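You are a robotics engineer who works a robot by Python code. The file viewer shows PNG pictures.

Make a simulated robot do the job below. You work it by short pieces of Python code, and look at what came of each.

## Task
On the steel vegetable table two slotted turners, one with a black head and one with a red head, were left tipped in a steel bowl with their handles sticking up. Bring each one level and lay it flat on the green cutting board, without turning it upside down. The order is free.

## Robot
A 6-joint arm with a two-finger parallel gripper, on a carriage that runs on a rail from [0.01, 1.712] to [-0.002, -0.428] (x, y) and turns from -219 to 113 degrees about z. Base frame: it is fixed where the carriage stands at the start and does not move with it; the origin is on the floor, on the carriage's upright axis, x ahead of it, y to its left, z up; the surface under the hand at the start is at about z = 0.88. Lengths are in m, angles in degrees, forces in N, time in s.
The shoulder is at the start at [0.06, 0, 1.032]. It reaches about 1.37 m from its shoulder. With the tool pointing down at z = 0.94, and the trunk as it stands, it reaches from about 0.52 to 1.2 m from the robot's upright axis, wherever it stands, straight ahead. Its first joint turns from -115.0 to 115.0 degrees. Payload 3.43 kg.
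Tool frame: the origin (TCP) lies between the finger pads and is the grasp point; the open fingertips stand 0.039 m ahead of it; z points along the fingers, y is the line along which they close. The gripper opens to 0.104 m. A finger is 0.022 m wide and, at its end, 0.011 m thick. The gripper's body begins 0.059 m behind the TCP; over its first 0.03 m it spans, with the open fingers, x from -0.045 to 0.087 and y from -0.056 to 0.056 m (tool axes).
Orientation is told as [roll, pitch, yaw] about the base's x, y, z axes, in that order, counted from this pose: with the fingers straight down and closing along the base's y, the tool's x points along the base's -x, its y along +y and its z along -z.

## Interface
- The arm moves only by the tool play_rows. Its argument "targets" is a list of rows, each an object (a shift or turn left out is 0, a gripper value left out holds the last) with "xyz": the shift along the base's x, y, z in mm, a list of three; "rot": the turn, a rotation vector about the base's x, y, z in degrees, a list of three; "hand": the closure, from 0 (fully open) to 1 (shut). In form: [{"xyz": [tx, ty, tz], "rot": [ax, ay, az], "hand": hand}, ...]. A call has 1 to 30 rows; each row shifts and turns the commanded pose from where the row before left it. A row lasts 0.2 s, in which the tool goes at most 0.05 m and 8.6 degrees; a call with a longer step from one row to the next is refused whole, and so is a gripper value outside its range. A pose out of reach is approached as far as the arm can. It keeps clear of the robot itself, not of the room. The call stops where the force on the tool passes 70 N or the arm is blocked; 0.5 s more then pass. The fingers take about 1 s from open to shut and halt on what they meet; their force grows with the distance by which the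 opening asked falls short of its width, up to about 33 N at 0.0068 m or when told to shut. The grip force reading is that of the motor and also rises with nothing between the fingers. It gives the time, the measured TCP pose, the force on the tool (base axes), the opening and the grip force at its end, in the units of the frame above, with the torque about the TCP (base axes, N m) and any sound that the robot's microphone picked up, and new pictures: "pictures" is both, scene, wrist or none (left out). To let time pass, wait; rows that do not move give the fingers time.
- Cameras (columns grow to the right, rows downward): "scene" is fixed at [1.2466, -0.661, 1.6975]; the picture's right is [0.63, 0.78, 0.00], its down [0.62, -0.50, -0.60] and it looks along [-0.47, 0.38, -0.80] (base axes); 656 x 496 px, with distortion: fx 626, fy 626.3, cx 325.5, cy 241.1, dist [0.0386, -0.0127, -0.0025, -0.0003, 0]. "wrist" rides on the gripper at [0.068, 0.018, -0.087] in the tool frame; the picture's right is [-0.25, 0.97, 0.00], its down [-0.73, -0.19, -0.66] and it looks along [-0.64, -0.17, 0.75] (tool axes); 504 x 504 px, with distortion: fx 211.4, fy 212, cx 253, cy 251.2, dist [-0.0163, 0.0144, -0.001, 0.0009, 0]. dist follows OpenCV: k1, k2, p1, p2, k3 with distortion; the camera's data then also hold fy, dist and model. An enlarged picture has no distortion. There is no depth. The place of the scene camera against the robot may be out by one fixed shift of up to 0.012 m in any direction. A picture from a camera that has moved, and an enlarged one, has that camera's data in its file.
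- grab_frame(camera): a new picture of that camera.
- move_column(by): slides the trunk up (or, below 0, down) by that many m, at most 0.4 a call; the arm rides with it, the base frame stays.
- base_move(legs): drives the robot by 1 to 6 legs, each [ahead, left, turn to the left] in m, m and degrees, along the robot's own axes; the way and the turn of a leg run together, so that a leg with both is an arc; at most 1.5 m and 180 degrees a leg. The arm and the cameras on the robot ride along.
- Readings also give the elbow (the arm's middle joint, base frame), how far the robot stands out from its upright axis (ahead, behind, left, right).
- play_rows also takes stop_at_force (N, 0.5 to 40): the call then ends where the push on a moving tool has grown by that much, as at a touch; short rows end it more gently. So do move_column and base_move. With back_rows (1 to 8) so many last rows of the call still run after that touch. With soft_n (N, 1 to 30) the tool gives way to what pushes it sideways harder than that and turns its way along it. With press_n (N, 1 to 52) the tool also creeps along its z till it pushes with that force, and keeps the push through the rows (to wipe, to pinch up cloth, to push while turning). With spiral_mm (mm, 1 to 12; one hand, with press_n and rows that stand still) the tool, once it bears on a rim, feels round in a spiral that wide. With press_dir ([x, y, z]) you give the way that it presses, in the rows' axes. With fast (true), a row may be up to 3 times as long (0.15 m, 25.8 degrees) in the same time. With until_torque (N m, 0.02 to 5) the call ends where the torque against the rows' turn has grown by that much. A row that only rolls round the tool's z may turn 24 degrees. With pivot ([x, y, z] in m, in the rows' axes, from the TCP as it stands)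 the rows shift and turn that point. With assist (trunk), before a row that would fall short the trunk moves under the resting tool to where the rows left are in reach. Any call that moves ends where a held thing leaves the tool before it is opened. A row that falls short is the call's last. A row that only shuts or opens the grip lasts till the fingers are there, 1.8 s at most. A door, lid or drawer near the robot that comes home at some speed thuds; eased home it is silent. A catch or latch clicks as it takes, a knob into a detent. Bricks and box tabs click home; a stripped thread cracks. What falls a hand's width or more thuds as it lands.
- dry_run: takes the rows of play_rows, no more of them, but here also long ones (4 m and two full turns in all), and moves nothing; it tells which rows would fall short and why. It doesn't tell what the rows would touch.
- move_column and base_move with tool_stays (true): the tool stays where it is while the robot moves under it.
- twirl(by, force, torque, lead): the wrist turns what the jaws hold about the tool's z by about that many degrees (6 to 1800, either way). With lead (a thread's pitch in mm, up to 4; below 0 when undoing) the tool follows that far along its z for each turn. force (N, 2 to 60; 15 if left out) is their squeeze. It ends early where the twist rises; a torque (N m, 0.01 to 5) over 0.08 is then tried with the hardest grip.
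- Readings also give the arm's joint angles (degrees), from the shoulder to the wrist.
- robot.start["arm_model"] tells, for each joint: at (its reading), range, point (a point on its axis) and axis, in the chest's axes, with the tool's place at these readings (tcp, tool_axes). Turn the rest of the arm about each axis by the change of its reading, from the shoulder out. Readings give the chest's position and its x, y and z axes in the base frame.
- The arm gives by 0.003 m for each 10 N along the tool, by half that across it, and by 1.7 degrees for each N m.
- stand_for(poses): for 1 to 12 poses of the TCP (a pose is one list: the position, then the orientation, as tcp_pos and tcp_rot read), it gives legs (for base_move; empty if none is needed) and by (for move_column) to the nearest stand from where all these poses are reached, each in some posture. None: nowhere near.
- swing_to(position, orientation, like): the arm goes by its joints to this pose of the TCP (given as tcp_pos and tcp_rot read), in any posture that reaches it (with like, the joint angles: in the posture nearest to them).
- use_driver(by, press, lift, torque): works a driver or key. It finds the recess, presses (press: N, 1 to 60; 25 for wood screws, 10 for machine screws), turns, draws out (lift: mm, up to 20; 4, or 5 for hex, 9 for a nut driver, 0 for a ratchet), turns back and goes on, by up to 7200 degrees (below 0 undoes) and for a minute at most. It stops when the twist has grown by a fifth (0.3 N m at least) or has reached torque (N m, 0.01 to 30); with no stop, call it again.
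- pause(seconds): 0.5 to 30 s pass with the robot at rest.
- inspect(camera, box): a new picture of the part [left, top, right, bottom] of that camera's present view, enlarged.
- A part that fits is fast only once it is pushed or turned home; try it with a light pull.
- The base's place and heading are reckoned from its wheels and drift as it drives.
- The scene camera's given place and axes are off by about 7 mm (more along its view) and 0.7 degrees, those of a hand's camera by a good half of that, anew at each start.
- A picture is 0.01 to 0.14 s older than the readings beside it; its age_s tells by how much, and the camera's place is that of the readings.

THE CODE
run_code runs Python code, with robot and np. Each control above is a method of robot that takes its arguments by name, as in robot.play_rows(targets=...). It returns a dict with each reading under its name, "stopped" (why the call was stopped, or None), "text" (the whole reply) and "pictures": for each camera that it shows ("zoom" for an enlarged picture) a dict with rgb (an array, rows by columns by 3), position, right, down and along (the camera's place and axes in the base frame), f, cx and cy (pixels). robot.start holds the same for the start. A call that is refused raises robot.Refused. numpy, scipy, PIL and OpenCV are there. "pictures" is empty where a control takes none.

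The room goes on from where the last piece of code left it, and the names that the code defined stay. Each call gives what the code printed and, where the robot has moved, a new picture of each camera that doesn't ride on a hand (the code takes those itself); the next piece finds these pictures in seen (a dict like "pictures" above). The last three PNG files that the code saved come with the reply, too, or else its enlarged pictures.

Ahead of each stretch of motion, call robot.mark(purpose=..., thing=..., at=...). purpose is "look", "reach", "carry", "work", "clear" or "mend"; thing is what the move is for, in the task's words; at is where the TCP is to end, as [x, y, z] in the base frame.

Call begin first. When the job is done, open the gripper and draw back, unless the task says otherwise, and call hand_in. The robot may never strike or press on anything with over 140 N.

Request:
begin()

```text
The code runs in /workdir/runs/start0.
clock: 0.0
tcp_pos: [0.9873, 0.003, 1.1106]
tcp_rot: [0.0, 0.0, 0.0]
wrist_force: [-0.5, -0.2, -0.4]
ft_torque: [-0.02, 0.01, 0.01]
width: 0.1039
finger_force: 0.1
joint angles: [-0.1, 42.9, 0.0, 76.0, 0.0, 61.2, 0.1]
elbow: [0.564, -0.0014, 1.5064]
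trunk travel left (down, up): [-0.647, 0.343]
robot x, y, heading: [-0.0024, 0.0042, 0.1]
stands out: [1.043, 0.291, 1.943, 0.659]
chest position: [0.0001, 0.0, 1.0321]
chest axes: [[1.0, 0.0, 0.0], [0.0, 1.0, 0.0], [0.0, 0.0, 1.0]]
at 0 s; pictures: scene
```

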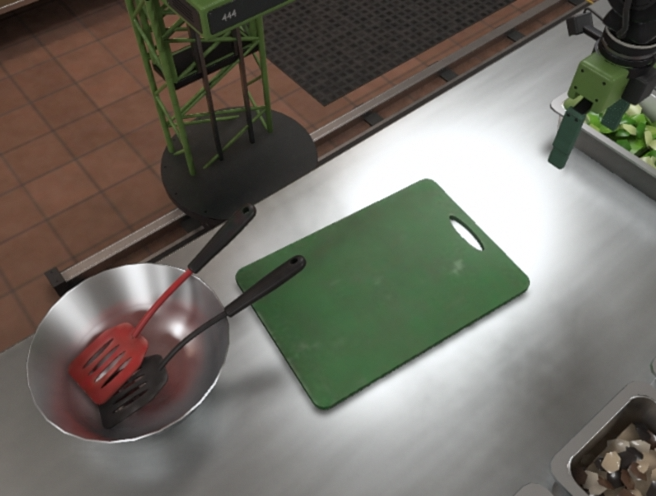

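```python
from PIL import Image
print(robot.start.keys())
print(robot.start['arm_model'])
for k,v in robot.start['pictures'].items():
    print(k,{a:b for a,b in v.items() if a!='rgb'})
S0=robot.start['pictures']['scene']
w=robot.grab_frame(camera='wrist')
W0=w['pictures']['wrist']
print({a:b for a,b in W0.items() if a!='rgb'})
Image.fromarray(W0['rgb']).resize((1008,1008),Image.LANCZOS).save('w0.png')
z=robot.inspect(camera='scene',box=[10,180,330,460])
Z0=z['pictures']['zoom']
print({a:b for a,b in Z0.items() if a!='rgb'},Z0['rgb'].shape)
Image.fromarray(Z0['rgb']).save('z0.png')
```

```text
dict_keys(['stopped', 'text', 'clock', 'tcp_pos', 'tcp_rot', 'wrist_force', 'ft_torque', 'width', 'finger_force', 'joint angles', 'elbow', 'trunk travel left (down, up)', 'robot x, y, heading', 'stands out', 'chest position', 'chest axes', 'pictures', 'arm_model'])
{'at': [-0.13, 42.86, 0.0, 75.97, 0.0, 61.16, 0.13], 'range': [[-112.0, 112.0], [-18.0, 155.0], [0.0, 0.0], [2.0, 147.0], [-164.0, 164.0], [-115.0, 115.0], [-172.0, 172.0]], 'point': [[0.06, 0.0, -0.1], [0.06, 0.0, 0.0], [0.2008, 0.0003, 0.1517], [0.5634, 0.0012, 0.4742], [0.7147, 0.0015, 0.4439], [0.9887, 0.0021, 0.293], [0.9887, 0.0021, 0.223]], 'axis': [[0.0, 0.0, -1.0], [-0.0023, 1.0, 0.0], [0.0, 0.0, 0.0], [-0.0023, 1.0, 0.0], [0.876, 0.002, -0.4823], [-0.0023, 1.0, 0.0], [0.0001, 0.0, -1.0]], 'slides': [False, False, False, False, False, False, False], 'tcp': [0.9888, 0.0021, 0.0785], 'tool_axes': [[-1.0, 0.0, -0.0001], [0.0, 1.0, 0.0], [0.0001, 0.0, -1.0]]}
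scene {'position': array([ 1.2466, -0.661 ,  1.6975]), 'right': array([0.6282, 0.778 , 0.    ]), 'down': array([ 0.6224, -0.5026, -0.5999]), 'along': array([-0.4668,  0.3769, -0.8   ]), 'f': 626.0, 'cx': 325.5, 'cy': 241.1, 'fy': 626.3, 'dist': array([ 0.0386, -0.0127, -0.0025, -0.0003,  0.    ]), 'model': 'radial', 'age_s': 0.029}
wrist {'position': array([0.9202, 0.0194, 1.1972]), 'right': array([0.253 , 0.9675, 0.0012]), 'down': array([ 0.7292, -0.1915,  0.657 ]), 'along': array([ 0.6358, -0.1654, -0.7539]), 'f': 211.4, 'cx': 253.0, 'cy': 251.2, 'fy': 212.0, 'dist': array([-0.0163,  0.0144, -0.001 ,  0.0009,  0.    ]), 'model': 'radial', 'age_s': 0.021}
{'position': array([0.9202, 0.0194, 1.1972]), 'right': array([0.253 , 0.9675, 0.0012]), 'down': array([ 0.7292, -0.1915,  0.657 ]), 'along': array([ 0.6358, -0.1654, -0.7539]), 'f': 211.4, 'cx': 253.0, 'cy': 251.2, 'fy': 212.0, 'dist': array([-0.0163,  0.0144, -0.001 ,  0.0009,  0.    ]), 'model': 'radial', 'age_s': 0.021}
{'position': array([ 1.2466, -0.661 ,  1.6975]), 'right': array([0.6282, 0.778 , 0.    ]), 'down': array([ 0.6224, -0.5026, -0.5999]), 'along': array([-0.4668,  0.3769, -0.8   ]), 'f': 1123.9, 'cx': 601.6, 'cy': 109.5, 'age_s': 0.029} (502, 656, 3)
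at 0 s; pictures: w0.png, z0.png
```

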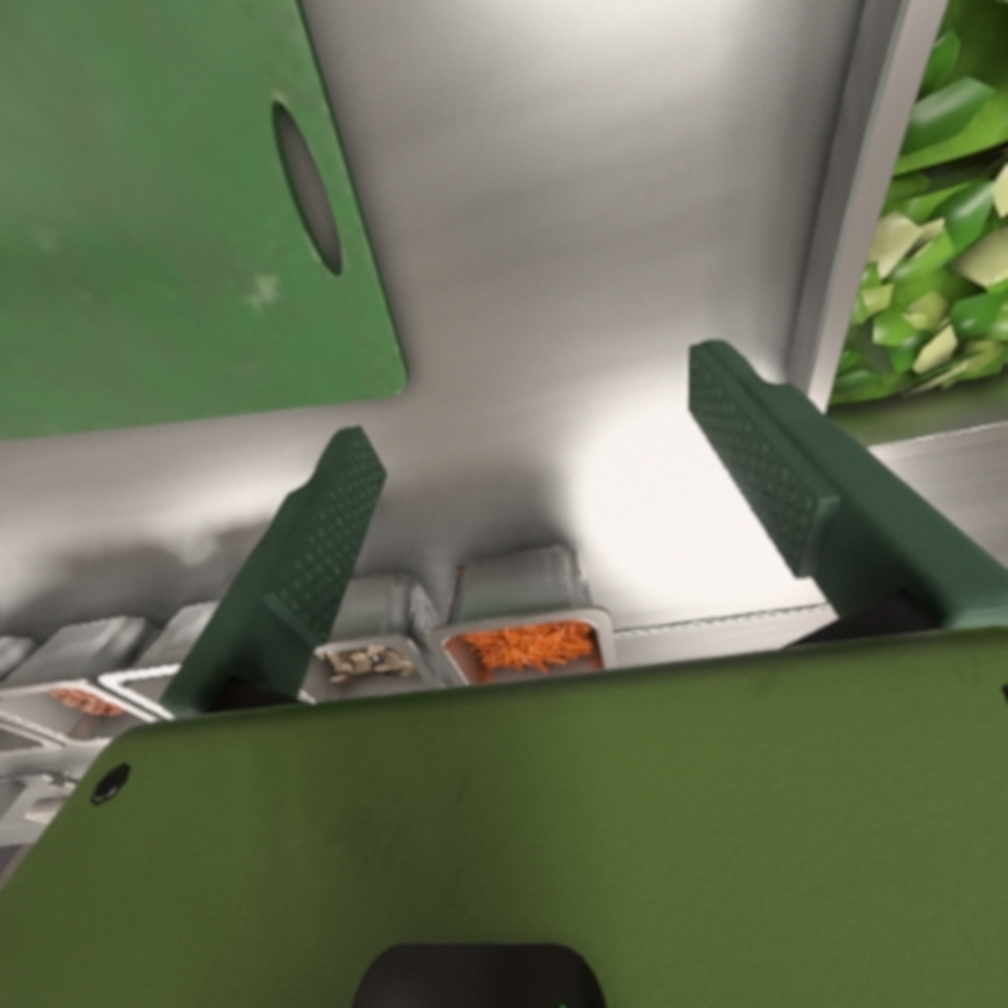

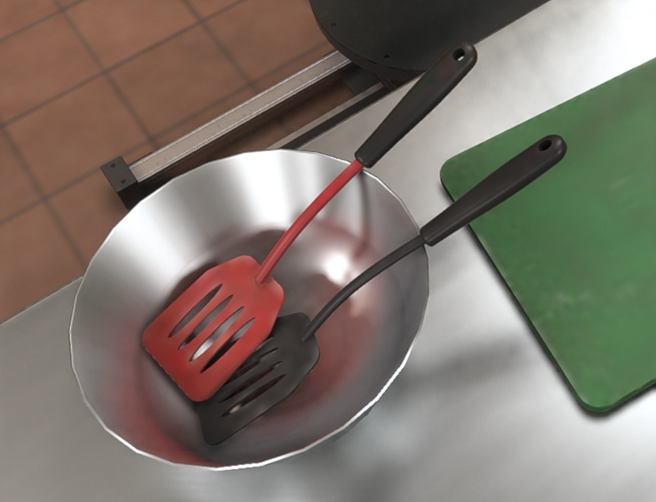

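```python
import cv2
def ray(P,u,v):
    fy=P.get('fy',P['f'])
    K=np.array([[P['f'],0,P['cx']],[0,fy,P['cy']],[0,0,1.]])
    d=np.array(P.get('dist',np.zeros(5)),float)
    x,y=cv2.undistortPoints(np.array([[[u,v]]],float),K,d)[0,0]
    r=x*np.array(P['right'])+y*np.array(P['down'])+np.array(P['along'])
    return np.array(P['position']),r/np.linalg.norm(r)
def onz(P,u,v,z):
    o,r=ray(P,u,v); return o+r*(z-o[2])/r[2]
def proj(P,X):
    X=np.atleast_2d(X)-np.array(P['position'])
    C=np.stack([X@np.array(P['right']),X@np.array(P['down']),X@np.array(P['along'])],1)
    fy=P.get('fy',P['f'])
    K=np.array([[P['f'],0,P['cx']],[0,fy,P['cy']],[0,0,1.]])
    d=np.array(P.get('dist',np.zeros(5)),float)
    return cv2.projectPoints(C,np.zeros(3),np.zeros(3),K,d)[0][:,0]
def tri(obs):
    A=np.zeros((3,3));b=np.zeros(3);R=[]
    for P,u,v in obs:
        o,r=ray(P,u,v);M=np.eye(3)-np.outer(r,r);A+=M;b+=M@o;R.append((o,M))
    X=np.linalg.solve(A,b)
    return X,[round(float(np.linalg.norm(M@(X-o))),4) for o,M in R]
np.set_printoptions(precision=4,suppress=True)
for n,p in dict(a=(233,273),b=(431,176),c=(533,286),d=(322,412)).items():
    print(n,onz(S0,*p,0.89))
print('hole ends',tri([(S0,450,216),(W0,139,50)]),tri([(S0,483,251),(W0,169.5,137.5)]))
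print('stain',tri([(S0,458.5,265.5),(W0,131.5,145.5)]))
ZZ={}
for n,b in dict(z1=[55,305,185,435],z2=[170,190,320,330],z3=[110,250,240,380]).items():
    ZZ[n]=robot.inspect(camera='scene',box=b)['pictures']['zoom']
    Image.fromarray(ZZ[n]['rgb']).save(n+'.png'); print(ZZ[n]['rgb'].shape)
```

```text
a [ 0.7334 -0.4311  0.89  ]
b [ 0.7808 -0.0483  0.89  ]
c [ 1.041  -0.0884  0.89  ]
d [ 0.9947 -0.4636  0.89  ]
hole ends (array([ 0.874 , -0.0924,  0.8982]), [0.005, 0.005]) (array([ 0.9551, -0.1027,  0.8986]), [0.004, 0.004])
stain (array([ 0.9509, -0.1544,  0.9006]), [0.0037, 0.0037])
(502, 656, 3)
(502, 656, 3)
(502, 656, 3)
at 0 s; pictures: z1.png, z2.png, z3.png
```

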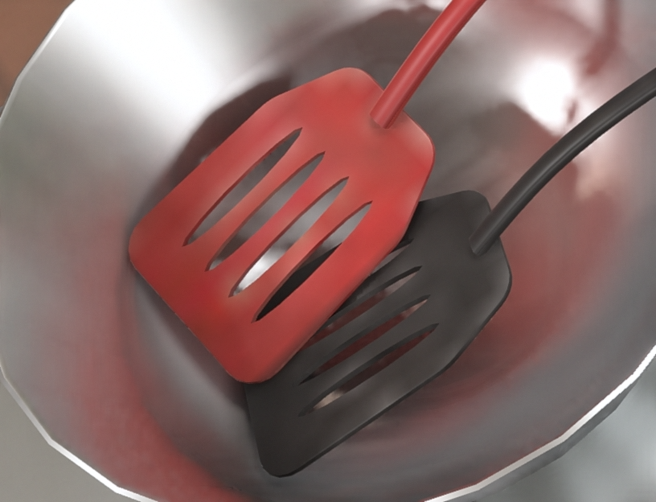

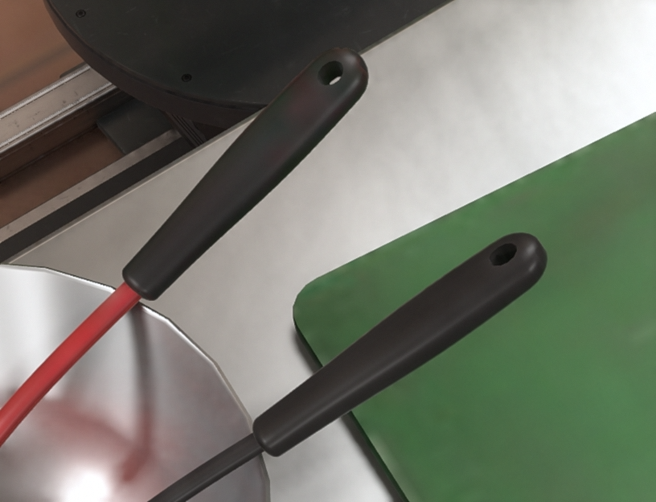

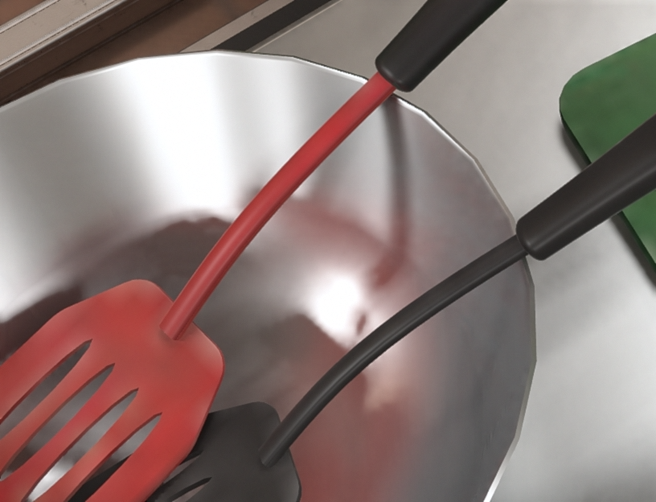

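```python
rim=[(70,335),(80,283),(104,238),(136,201),(180,171),(228,155),(278,150),(323,154),(392,190),(417,226),(428,272),(425,322),(407,362),(376,403),(338,435),(292,457),(240,468),(188,465),(141,451),(104,423),(80,385)]
for z in (0.96,0.98,1.0):
    Q=np.array([onz(Z0,u,v,z) for u,v in rim])[:,:2]
    A=np.c_[2*Q,np.ones(len(Q))];s=np.linalg.lstsq(A,(Q**2).sum(1),rcond=None)[0]
    r=np.sqrt(s[2]+s[0]**2+s[1]**2)
    print(z,s[:2],r,np.std(np.linalg.norm(Q-s[:2],axis=1)))
    print(' red joint',onz(ZZ['z2'],135,287,z+.005),'hole',onz(ZZ['z2'],330,73,z+.05),'root',onz(ZZ['z1'],381,121,z-.05),'tip',onz(ZZ['z1'],180,322,z-.07))
    print(' blk joint',onz(ZZ['z2'],262,440,z+.005),'hole',onz(ZZ['z2'],502,254,z+.05),'root',onz(ZZ['z1'],478,247,z-.06),'tip',onz(ZZ['z1'],248,410,z-.08))
```

```text
0.96 [ 0.7868 -0.6174] 0.1292750910500247 0.0014007905256190494
 red joint [ 0.74   -0.4956  0.965 ] hole [ 0.7316 -0.3913  1.01  ] root [ 0.7485 -0.6047  0.91  ] tip [ 0.7624 -0.6974  0.89  ]
 blk joint [ 0.8296 -0.4952  0.965 ] hole [ 0.8446 -0.3912  1.01  ] root [ 0.8089 -0.6016  0.9   ] tip [ 0.8017 -0.694   0.88  ]
0.98 [ 0.7993 -0.6186] 0.12576932586900297 0.0013628029859412418
 red joint [ 0.7539 -0.5001  0.985 ] hole [ 0.7466 -0.3991  1.03  ] root [ 0.7611 -0.6061  0.93  ] tip [ 0.7744 -0.6965  0.91  ]
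 blk joint [ 0.841  -0.4997  0.985 ] hole [ 0.8563 -0.399   1.03  ] root [ 0.8199 -0.603   0.92  ] tip [ 0.8126 -0.6932  0.9   ]
1.0 [ 0.8118 -0.6198] 0.1222635606879855 0.0013248154462634286
 red joint [ 0.7677 -0.5047  1.005 ] hole [ 0.7616 -0.407   1.05  ] root [ 0.7738 -0.6075  0.95  ] tip [ 0.7864 -0.6956  0.93  ]
 blk joint [ 0.8524 -0.5042  1.005 ] hole [ 0.8679 -0.4069  1.05  ] root [ 0.8309 -0.6045  0.94  ] tip [ 0.8234 -0.6924  0.92  ]
at 0 s; pictures: none, as the robot has not moved
```

```python
from scipy.spatial.transform import Rotation as Rot, Slerp
from scipy.interpolate import CubicSpline, PchipInterpolator
R0=np.diag([-1.,1,-1])
def Rof(rpy): return Rot.from_euler('xyz',rpy,degrees=True).as_matrix()@R0
def rpyof(R): return Rot.from_matrix(R@R0).as_euler('xyz',degrees=True)
last=robot.start
def pose(r=None):
    r=r or last
    return np.array(r['tcp_pos']),Rof(r['tcp_rot'])
def rows_from(Ps,Rs,hands=None):
    rows=[]
    for i in range(1,len(Ps)):
        d={'xyz':[float(x) for x in (Ps[i]-Ps[i-1])*1000],'rot':[float(x) for x in Rot.from_matrix(Rs[i]@Rs[i-1].T).as_rotvec(degrees=True)]}
        if hands is not None and hands[i] is not None: d['hand']=float(hands[i])
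        rows.append(d)
    return rows
def ease(n):
    v=np.minimum(1,np.minimum(np.arange(1,n+1),np.arange(n,0,-1))/3.0)
    return np.r_[0,np.cumsum(v)/v.sum()]
def line(p1,R1,n,hand=None,start=None):
    p0,Ra=start or pose()
    s=ease(n); rv=Rot.from_matrix(R1@Ra.T).as_rotvec()
    return rows_from([p0+(np.array(p1)-p0)*t for t in s],[Rot.from_rotvec(rv*t).as_matrix()@Ra for t in s],[hand]*(n+1))
def chk(rows): print(len(rows),'rows, max step',max(np.linalg.norm(r.get('xyz',[0])) for r in rows),max(np.linalg.norm(r.get('rot',[0])) for r in rows))
def show(r):
    print({k:r[k] for k in ('stopped','clock','tcp_pos','tcp_rot','wrist_force','ft_torque','width','finger_force','joint angles') if k in r})
    for l in r['text'].splitlines():
        if 'sound' in l or 'hear' in l: print(l)
def big(P,name,k=2):
    Image.fromarray(P['rgb']).resize((P['rgb'].shape[1]*k,P['rgb'].shape[0]*k),Image.LANCZOS).save(name)
tgt=[0.81,-0.34,1.14]
rows=line(tgt,Rof([0,0,-88]),13)
chk(rows)
print(robot.dry_run(targets=rows)['text'])
robot.mark(purpose='reach',thing='slotted turner with the red head',at=tgt)
last=robot.play_rows(targets=rows,pictures='both')
print(last['text'])
L1=last
W1=robot.grab_frame(camera='wrist')['pictures']['wrist'];S1=robot.grab_frame(camera='scene')['pictures']['scene']
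big(W1,'w1.png')
```

```text
13 rows, max step 35.202912398299034 8.000000000000004
would fall short: row 11, 12, 13 (row 11: the arm would meet the robot's body; short by 0.01 m and 2.0 degrees; no clear posture reaches the last pose from here; it does with the tool turned by [-15.0, -1.0, 0.0] degrees about the base axes; with assist the robot looks for a place from which the rows are in reach)
clock: 2.7
tcp_pos: [0.8317, -0.2985, 1.1372]
tcp_rot: [-0.1, 0.1, -77.2]
wrist_force: [-0.7, 0.9, -0.4]
ft_torque: [0.0, 0.02, 0.0]
width: 0.1039
finger_force: 0.0
joint angles: [21.3, 34.1, 0.0, 90.9, 0.2, 55.3, 55.9]
elbow: [0.4536, -0.1545, 1.5804]
out of reach, approached as far as the arm can: row 11 (row 11: the arm would meet the robot's body; short by 0.012 m and 3.0 degrees)
joints allow a turn about the tool's z of: [110.0, -220.0]
trunk travel left (down, up): [-0.647, 0.343]
robot x, y, heading: [-0.0024, 0.0043, 0.1]
stands out: [0.902, 0.291, 1.943, 0.659]
chest position: [0.0002, 0.0001, 1.0321]
chest axes: [[1.0, 0.0003, -0.0001], [-0.0003, 1.0, 0.0], [0.0001, 0.0, 1.0]]
at 3 s; pictures: scene, w1.png
```

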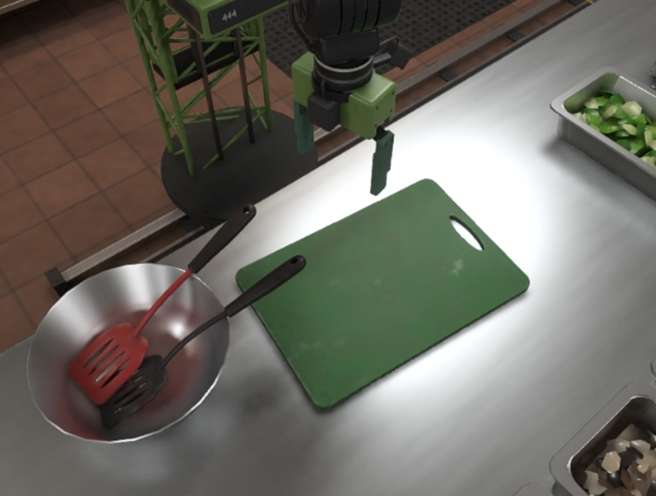

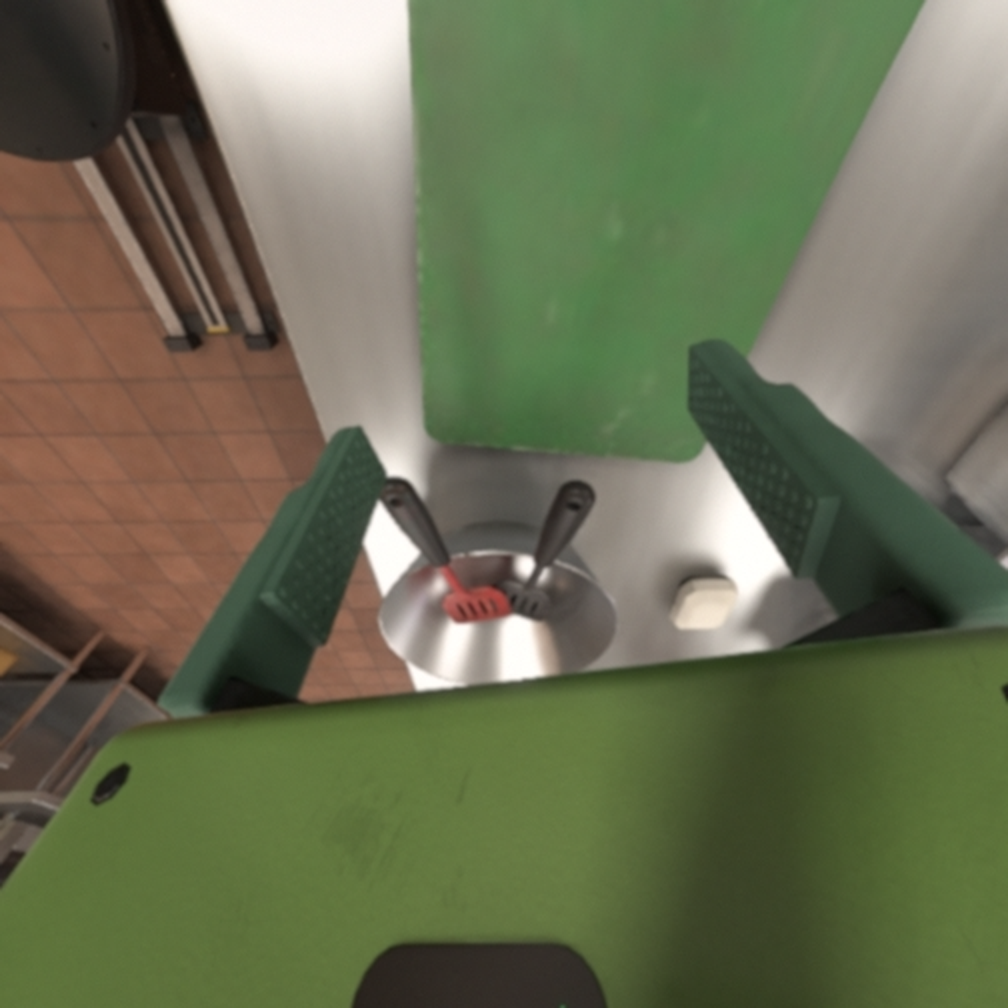

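```python
for n,b in dict(a1=[180,230,310,350],a2=[210,270,295,330],a3=[180,230,264,314]).items():
    ZZ[n]=robot.inspect(camera='wrist',box=b)['pictures']['zoom']
    big(ZZ[n],n+'.png'); print(ZZ[n]['rgb'].shape,{a:b for a,b in ZZ[n].items() if a!='rgb'})
```

```text
(504, 504, 3) {'position': array([ 0.8347, -0.2299,  1.2248]), 'right': array([ 0.9995, -0.0333, -0.0038]), 'down': array([-0.0227, -0.7554,  0.6549]), 'along': array([-0.0247, -0.6544, -0.7557]), 'f': 815.4, 'cx': 283.3, 'cy': 101.6, 'age_s': 0.033}
(504, 504, 3) {'position': array([ 0.8347, -0.2299,  1.2248]), 'right': array([ 0.9995, -0.0333, -0.0038]), 'down': array([-0.0227, -0.7554,  0.6549]), 'along': array([-0.0247, -0.6544, -0.7557]), 'f': 1249.0, 'cx': 255.2, 'cy': -36.7, 'age_s': 0.033}
(504, 504, 3) {'position': array([ 0.8347, -0.2299,  1.2248]), 'right': array([ 0.9995, -0.0333, -0.0038]), 'down': array([-0.0227, -0.7554,  0.6549]), 'along': array([-0.0247, -0.6544, -0.7557]), 'f': 1263.2, 'cx': 438.0, 'cy': 127.1, 'age_s': 0.033}
at 3 s; pictures: a1.png, a2.png, a3.png
```

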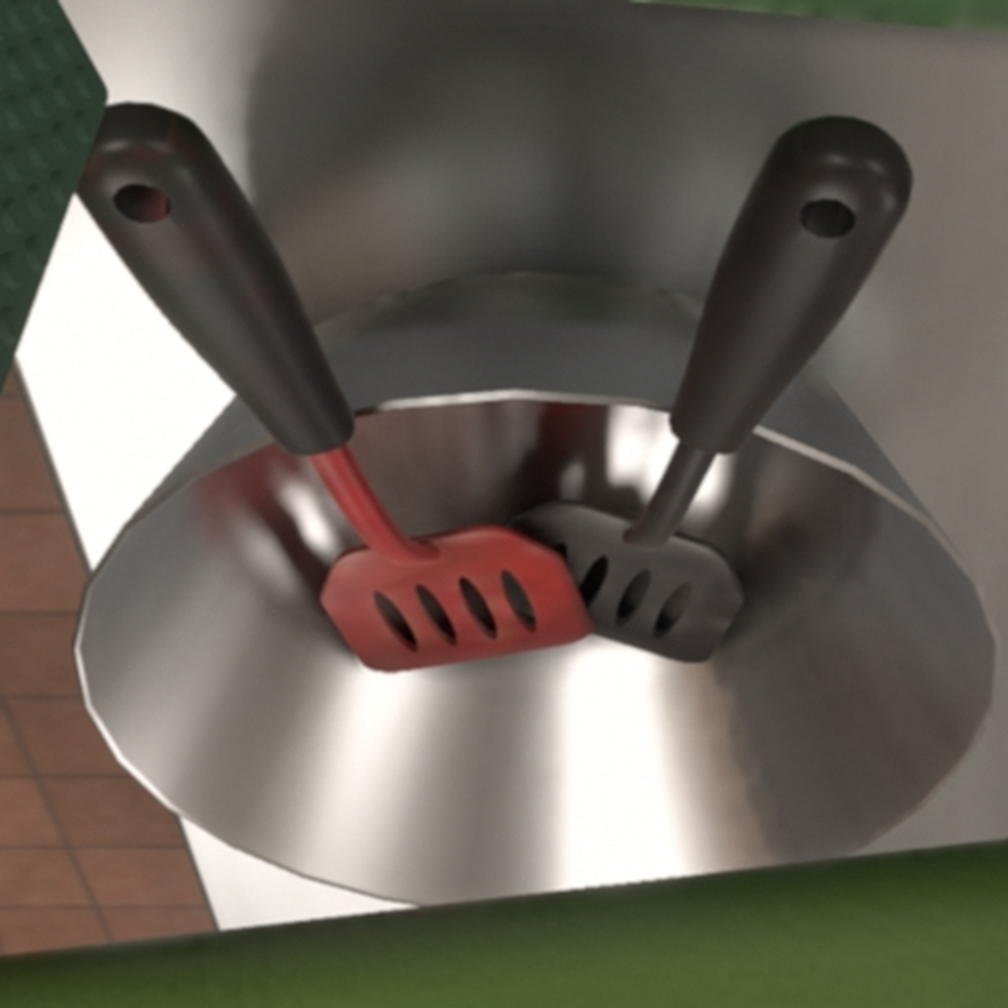

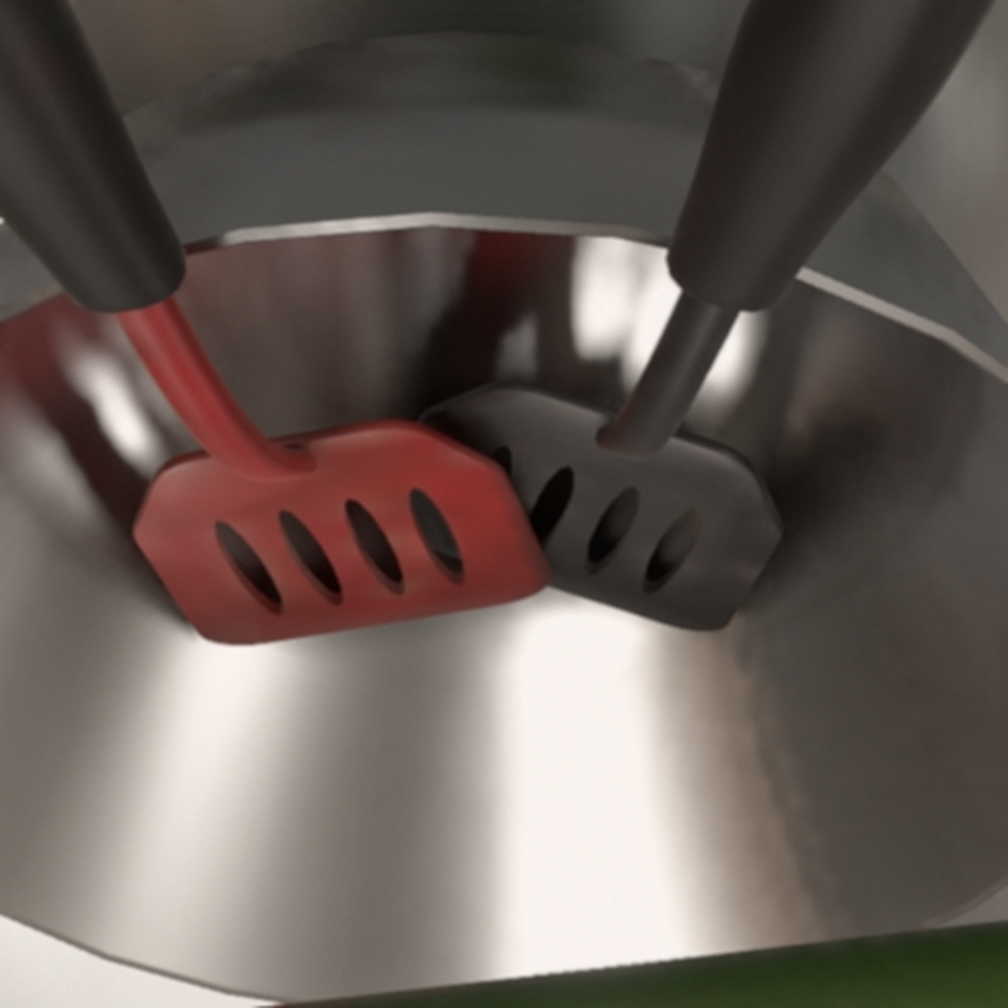

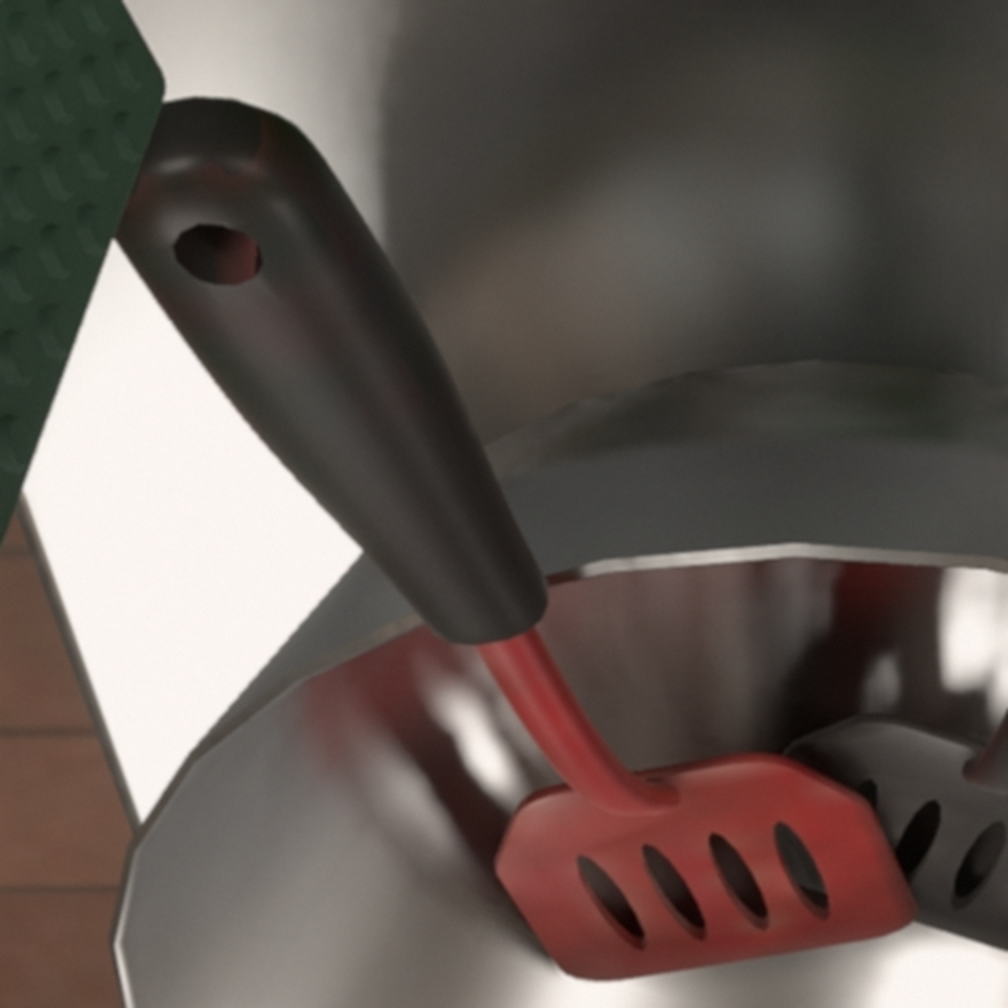

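```python
def h(u,v): return (u-0.5)/2,(v-0.5)/2
F={}
F['r_hole']=[(ZZ['z2'],330,73),(ZZ['a3'],*h(218,255))]
F['b_hole']=[(ZZ['z2'],502,254),(ZZ['a1'],*h(827,218))]
F['r_joint']=[(ZZ['z3'],390,73),(ZZ['a2'],*h(130,275))]
F['b_joint']=[(ZZ['z3'],526,242),(ZZ['a2'],*h(724,275))]
F['r_root']=[(ZZ['z1'],381,119),(ZZ['a2'],*h(290,460))]
F['b_root']=[(ZZ['z1'],479,246),(ZZ['a2'],*h(624,440))]
for i,(a,b) in enumerate([((301,128),(219,521)),((324,152),(284,511)),((348,177),(350,500)),((372,201),(414,488))]): F['r_su%d'%i]=[(ZZ['z1'],*a),(ZZ['a2'],*h(*b))]
for i,(a,b) in enumerate([((183,245),(281,614)),((206,270),(340,604)),((229,296),(401,593)),((254,321),(461,583))]): F['r_sd%d'%i]=[(ZZ['z1'],*a),(ZZ['a2'],*h(*b))]
for i,(a,b) in enumerate([((422,267),(570,466)),((431,295),(635,488)),((439,324),(697,511))]): F['b_su%d'%(i+1)]=[(ZZ['z1'],*a),(ZZ['a2'],*h(*b))]
for i,(a,b) in enumerate([((297,385),(590,573)),((299,415),(645,594))]): F['b_sd%d'%(i+2)]=[(ZZ['z1'],*a),(ZZ['a2'],*h(*b))]
X={}
for k,o in F.items():
    X[k],e=tri(o);print(k,X[k],e)
def dr(p,R):
    p0,Ra=pose()
    return robot.dry_run(targets=line(p,R,8))['text']
for p,rpy in [([0.76,-0.46,1.03],[0,0,-85]),([0.76,-0.46,1.03],[0,25,-85]),([0.85,-0.46,1.03],[0,25,-100]),([0.82,-0.18,0.94],[0,0,-97]),([0.94,-0.2,0.94],[0,0,-97]),([0.78,-0.4,1.1],[0,10,-85]),([0.78,-0.4,1.15],[0,10,-85]),([0.81,-0.34,1.14],[0,0,-60]),([0.81,-0.34,1.08],[0,0,-88]),([0.83,-0.2,1.14],[0,0,-100])]:
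    print(p,rpy,dr(p,Rof(rpy)))
```

```text
r_hole [ 0.7554 -0.3995  1.0316] [0.0062, 0.0062]
b_hole [ 0.8648 -0.4     1.037 ] [0.0045, 0.0045]
r_joint [ 0.7652 -0.4996  0.9923] [0.0066, 0.0066]
b_joint [ 0.8507 -0.4999  0.9931] [0.005, 0.005]
r_root [ 0.7758 -0.6055  0.9442] [0.0056, 0.0056]
b_root [ 0.8377 -0.6027  0.9427] [0.0051, 0.0051]
r_su0 [ 0.7596 -0.6287  0.9408] [0.0058, 0.0058]
r_su1 [ 0.7723 -0.6268  0.94  ] [0.0057, 0.0057]
r_su2 [ 0.7853 -0.6248  0.939 ] [0.0055, 0.0055]
r_su3 [ 0.7977 -0.6227  0.938 ] [0.0053, 0.0053]
r_sd0 [ 0.7656 -0.6809  0.9267] [0.0058, 0.0058]
r_sd1 [ 0.7783 -0.6789  0.9257] [0.0056, 0.0056]
r_sd2 [ 0.7911 -0.6771  0.9245] [0.0056, 0.0056]
r_sd3 [ 0.804  -0.6747  0.9237] [0.0053, 0.0053]
b_su1 [ 0.8277 -0.6211  0.9344] [0.005, 0.005]
b_su2 [ 0.8401 -0.6239  0.9376] [0.0048, 0.0048]
b_su3 [ 0.8521 -0.6271  0.9405] [0.0045, 0.0045]
b_sd2 [ 0.8315 -0.6741  0.9216] [0.0045, 0.0045]
b_sd3 [ 0.8428 -0.6783  0.9241] [0.0046, 0.0046]
[0.76, -0.46, 1.03] [0, 0, -85] would fall short: row 1, 2, 3, 4, 5, 6, 7, 8 (row 1: the arm would meet the robot's body; short by 0.011 m and 0.0 degrees; no clear posture reaches the last pose from here; with assist the robot looks for a place from which the rows are in reach)
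[0.76, -0.46, 1.03] [0, 25, -85] would fall short: row 1, 2, 3, 4, 5, 6, 7, 8 (row 1: the arm would meet the robot's body; short by 0.011 m and 1.0 degrees; no clear posture reaches the last pose from here; with assist the robot looks for a place from which the rows are in reach)
[0.85, -0.46, 1.03] [0, 25, -100] would fall short: row 1, 2, 3, 4, 5, 6, 7, 8 (row 1: the arm would meet the robot's body; short by 0.011 m and 2.0 degrees; no clear posture reaches the last pose from here; with assist the robot looks for a place from which the rows are in reach)
[0.82, -0.18, 0.94] [0, 0, -97] every row is in reach
[0.94, -0.2, 0.94] [0, 0, -97] every row is in reach
[0.78, -0.4, 1.1] [0, 10, -85] would fall short: row 1, 2, 3, 4, 5, 6, 7, 8 (row 1: the arm would meet the robot's body; short by 0.006 m and 1.0 degrees; no clear posture reaches the last pose from here; with assist the robot looks for a place from which the rows are in reach)
[0.78, -0.4, 1.15] [0, 10, -85] would fall short: row 1, 2, 3, 4, 5, 6, 7, 8 (row 1: the arm would meet the robot's body; short by 0.006 m and 1.0 degrees; no clear posture reaches the last pose from here; with assist the robot looks for a place from which the rows are in reach)
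[0.81, -0.34, 1.14] [0, 0, -60] would fall short: row 2, 3, 4, 5, 6, 7, 8 (row 2: the arm would meet the robot's body; short by 0.005 m and 2.0 degrees; no clear posture reaches the last pose from here; it does with the tool turned by [-14.0, 4.0, 0.0] degrees about the base axes; with assist the robot looks for a place from which the rows are in reach)
[0.81, -0.34, 1.08] [0, 0, -88] would fall short: row 1, 2, 3, 4, 5, 6, 7, 8 (row 1: the arm would meet the robot's body; short by 0.004 m and 1.0 degrees; no clear posture reaches the last pose from here; it does with the tool turned by [-15.0, 0.0, 0.0] degrees about the base axes; with assist the robot looks for a place from which the rows are in reach)
[0.83, -0.2, 1.14] [0, 0, -100] every row is in reach
at 3 s; pictures: scene
```

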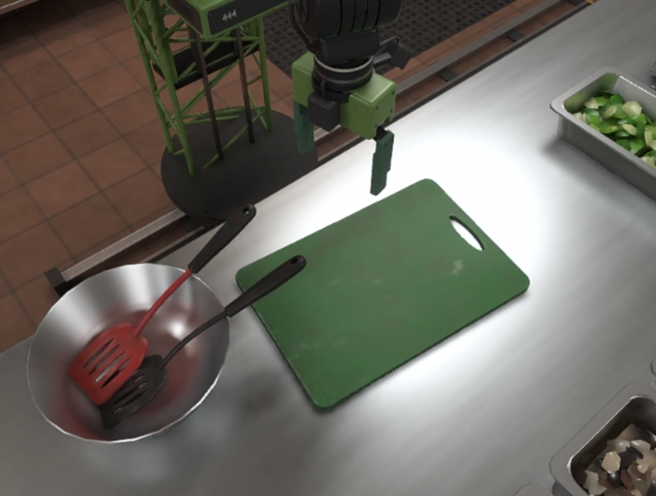

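```python
poses=[[0.76,-0.485,1.03,0,20,-84],[0.855,-0.485,1.03,12,20,-100],[0.76,-0.49,1.13,0,20,-84],[0.83,-0.19,0.935,0,0,-97],[0.95,-0.2,0.935,0,0,-97],[0.95,-0.2,1.08,0,0,-97]]
print(Rof(poses[0][3:]))
print(robot.stand_for(poses=poses)['text'])
ZZ['f1']=robot.inspect(camera='scene',box=[285,105,405,205])['pictures']['zoom'];big(ZZ['f1'],'f1.png')
ZZ['f2']=robot.inspect(camera='wrist',box=[105,205,225,325])['pictures']['zoom'];big(ZZ['f2'],'f2.png')
ZZ['f3']=robot.inspect(camera='wrist',box=[315,165,440,290])['pictures']['zoom'];big(ZZ['f3'],'f3.png')
p,R=pose()
for s in (-1,1):
  for x in (-0.007,0.007):
    q=p+R@np.array([x,s*0.052,0.039])
    print(s,x,proj(ZZ['f1'],q)*2,proj(ZZ['f2' if s<0 else 'f3'],q)*2)
```

```text
[[-0.0982  0.9945 -0.0358]
 [ 0.9345  0.1045  0.3401]
 [ 0.342   0.     -0.9397]]
legs: [[-0.0004, -0.0687, 0.0], [0.0, 0.0, -15.0]]
by: 0.0
-1 -0.007 [[277.9074 583.9917]] [[682.2713 203.9175]]
-1 0.007 [[345.0831 523.416 ]] [[604.8565  68.4715]]
1 -0.007 [[923.2574 959.6428]] [[146.2123 245.8534]]
1 0.007 [[988.3478 893.0176]] [[143.7459  78.1619]]
at 3 s; pictures: scene, f1.png, f2.png, f3.png
```

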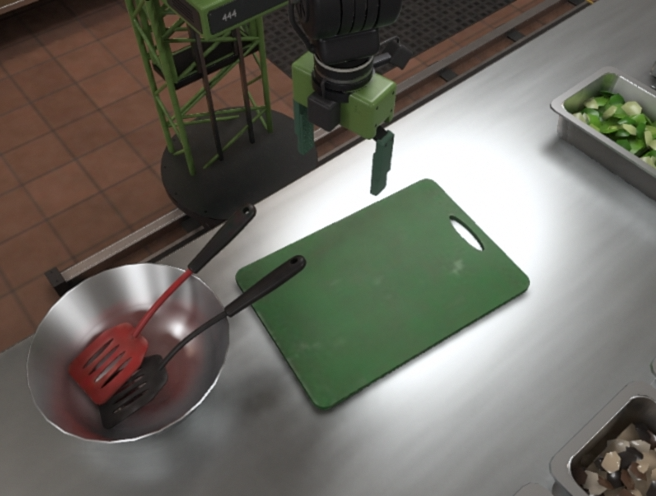

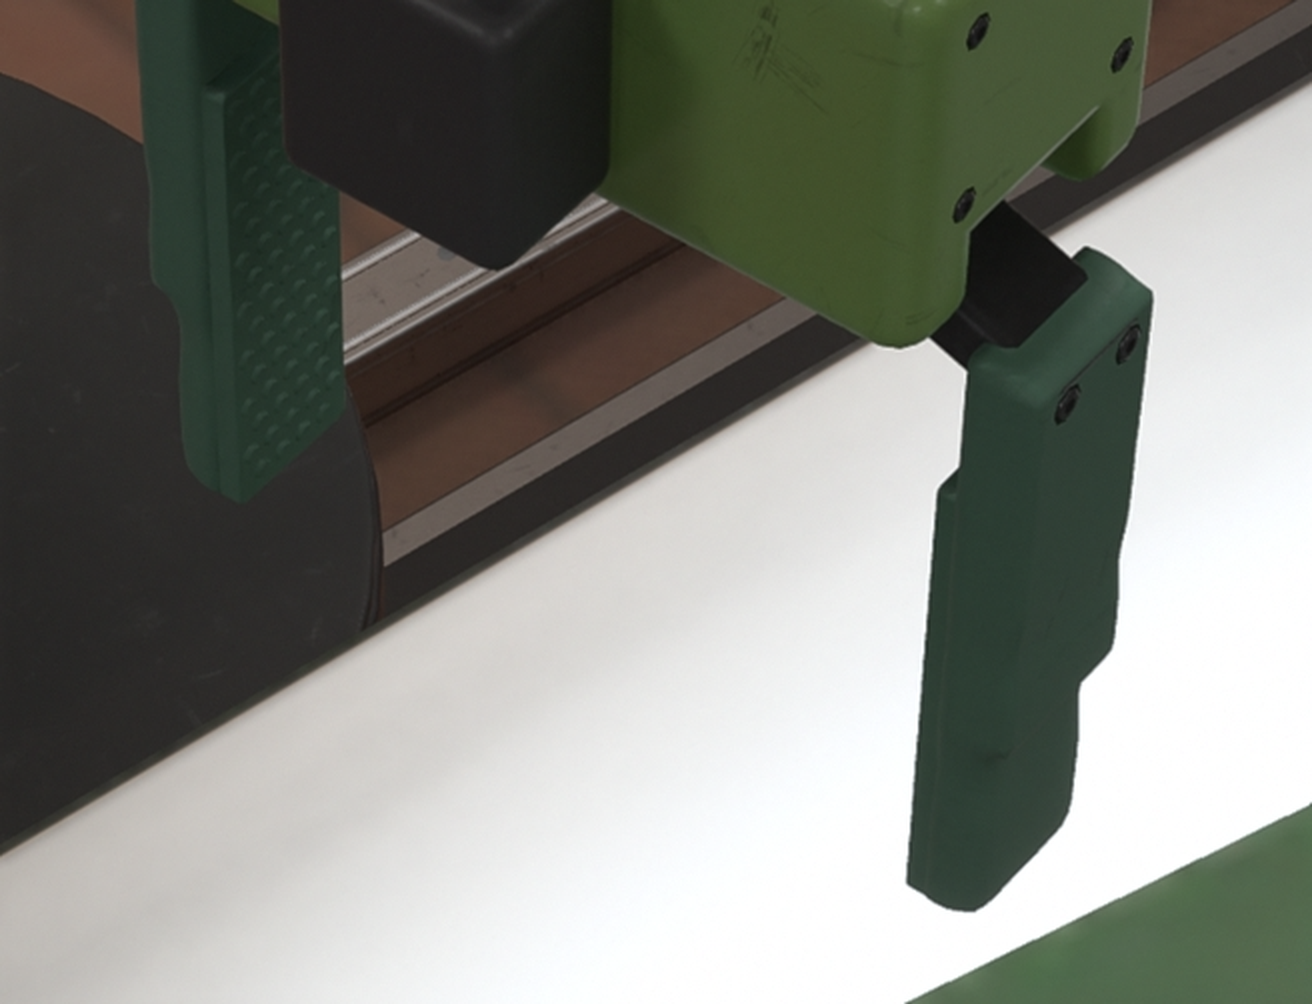

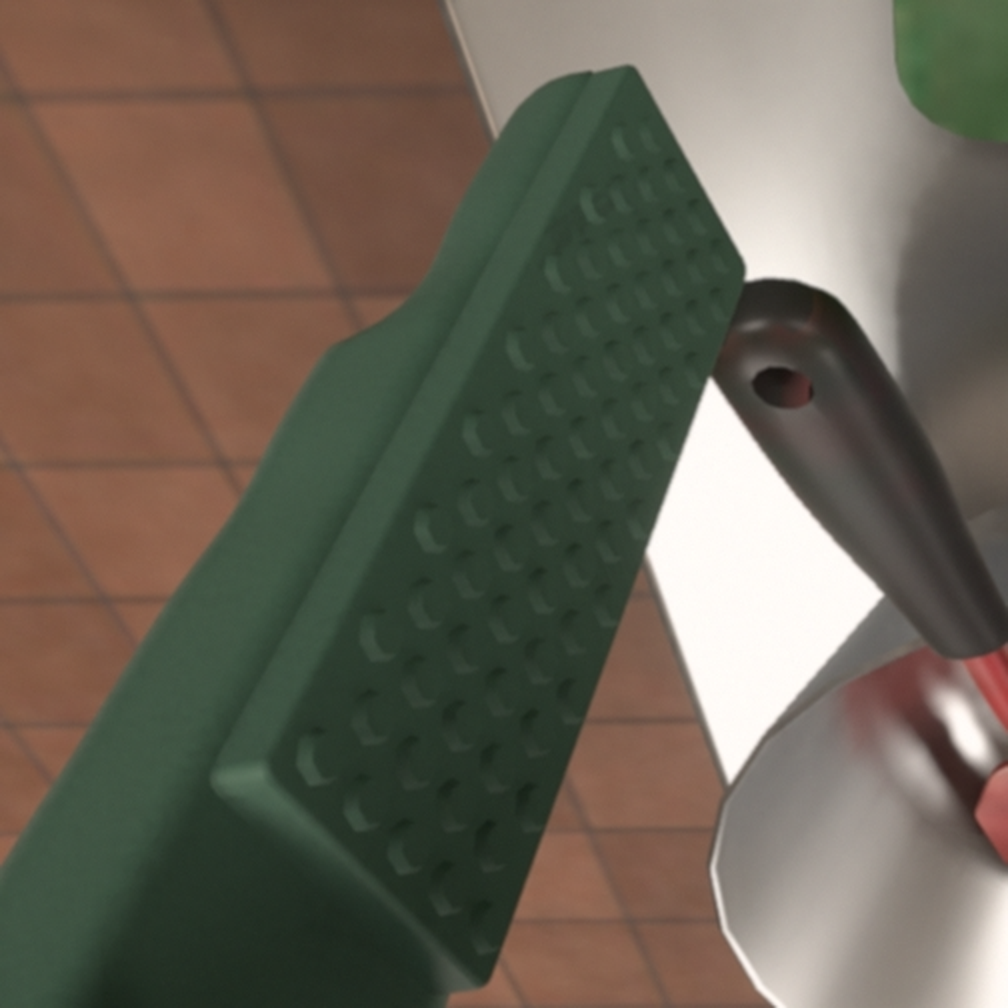

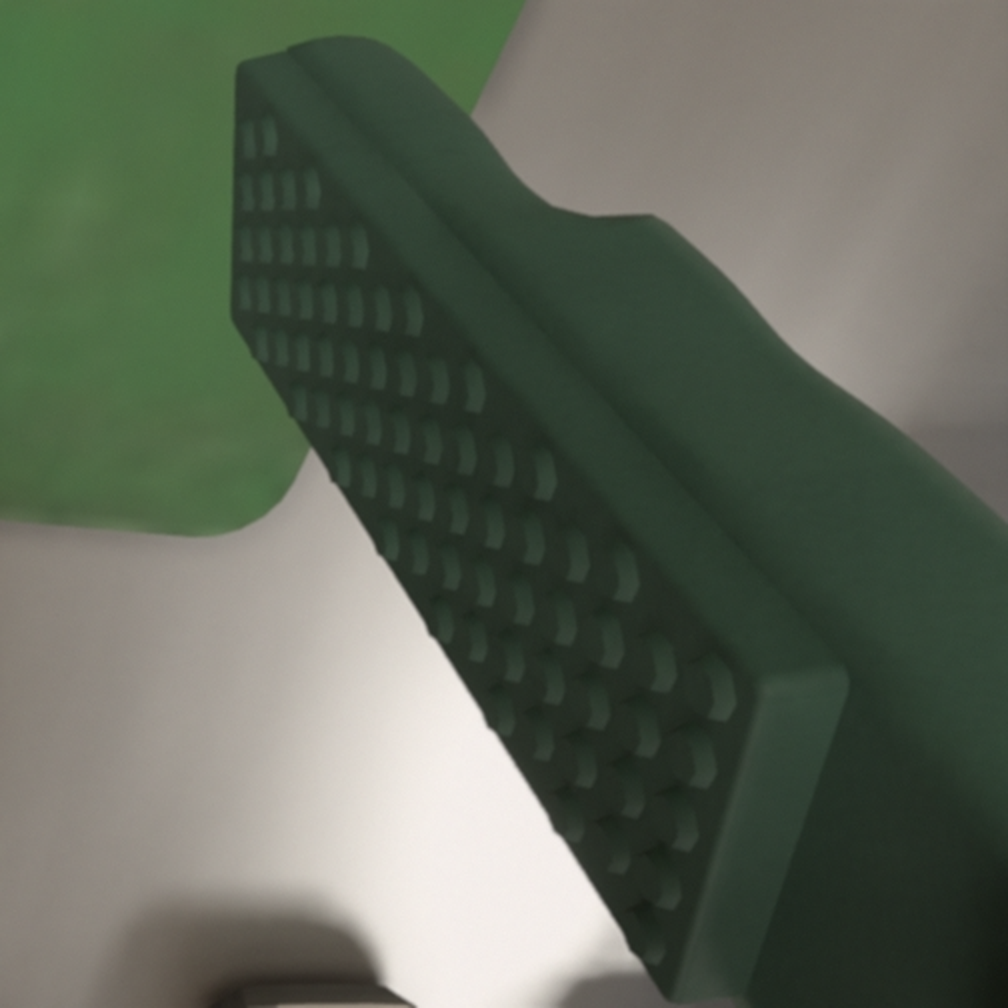

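```python
Rz=Rot.from_euler('z',24,degrees=True).as_matrix()
for q in poses+[[0.76,-0.53,1.13,0,20,-84],[0.95,-0.15,1.1,0,0,-97]]:
    print(q,dr(Rz@np.array(q[:3]),Rz@Rof(q[3:])))
from scipy.optimize import least_squares
# observations: (name, picture, u, v, camera kind, reading, stand index)
OBS=[]
for k,o in F.items():
    wgt=0.3 if ('joint' in k or 'root' in k) else 1
    OBS.append((k,o[0][0],o[0][1],o[0][2],'s',None,0,wgt)); OBS.append((k,o[1][0],o[1][1],o[1][2],'w',L1,0,wgt))
ZZ['bh']=robot.inspect(camera='scene',box=[415,170,545,300])['pictures']['zoom'];big(ZZ['bh'],'bh.png')
Image.fromarray(W0['rgb'][30:230,60:260]).resize((1000,1000),Image.BICUBIC).save('w0c.png')
ZZ['bb']=robot.inspect(camera='scene',box=[225,170,545,420])['pictures']['zoom'];big(ZZ['bb'],'bb.png')
```

```text
[0.76, -0.485, 1.03, 0, 20, -84] every row is in reach
[0.855, -0.485, 1.03, 12, 20, -100] every row is in reach
[0.76, -0.49, 1.13, 0, 20, -84] every row is in reach
[0.83, -0.19, 0.935, 0, 0, -97] every row is in reach
[0.95, -0.2, 0.935, 0, 0, -97] every row is in reach
[0.95, -0.2, 1.08, 0, 0, -97] every row is in reach
[0.76, -0.53, 1.13, 0, 20, -84] every row is in reach
[0.95, -0.15, 1.1, 0, 0, -97] every row is in reach
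at 3 s; pictures: scene, bh.png, w0c.png, bb.png
```

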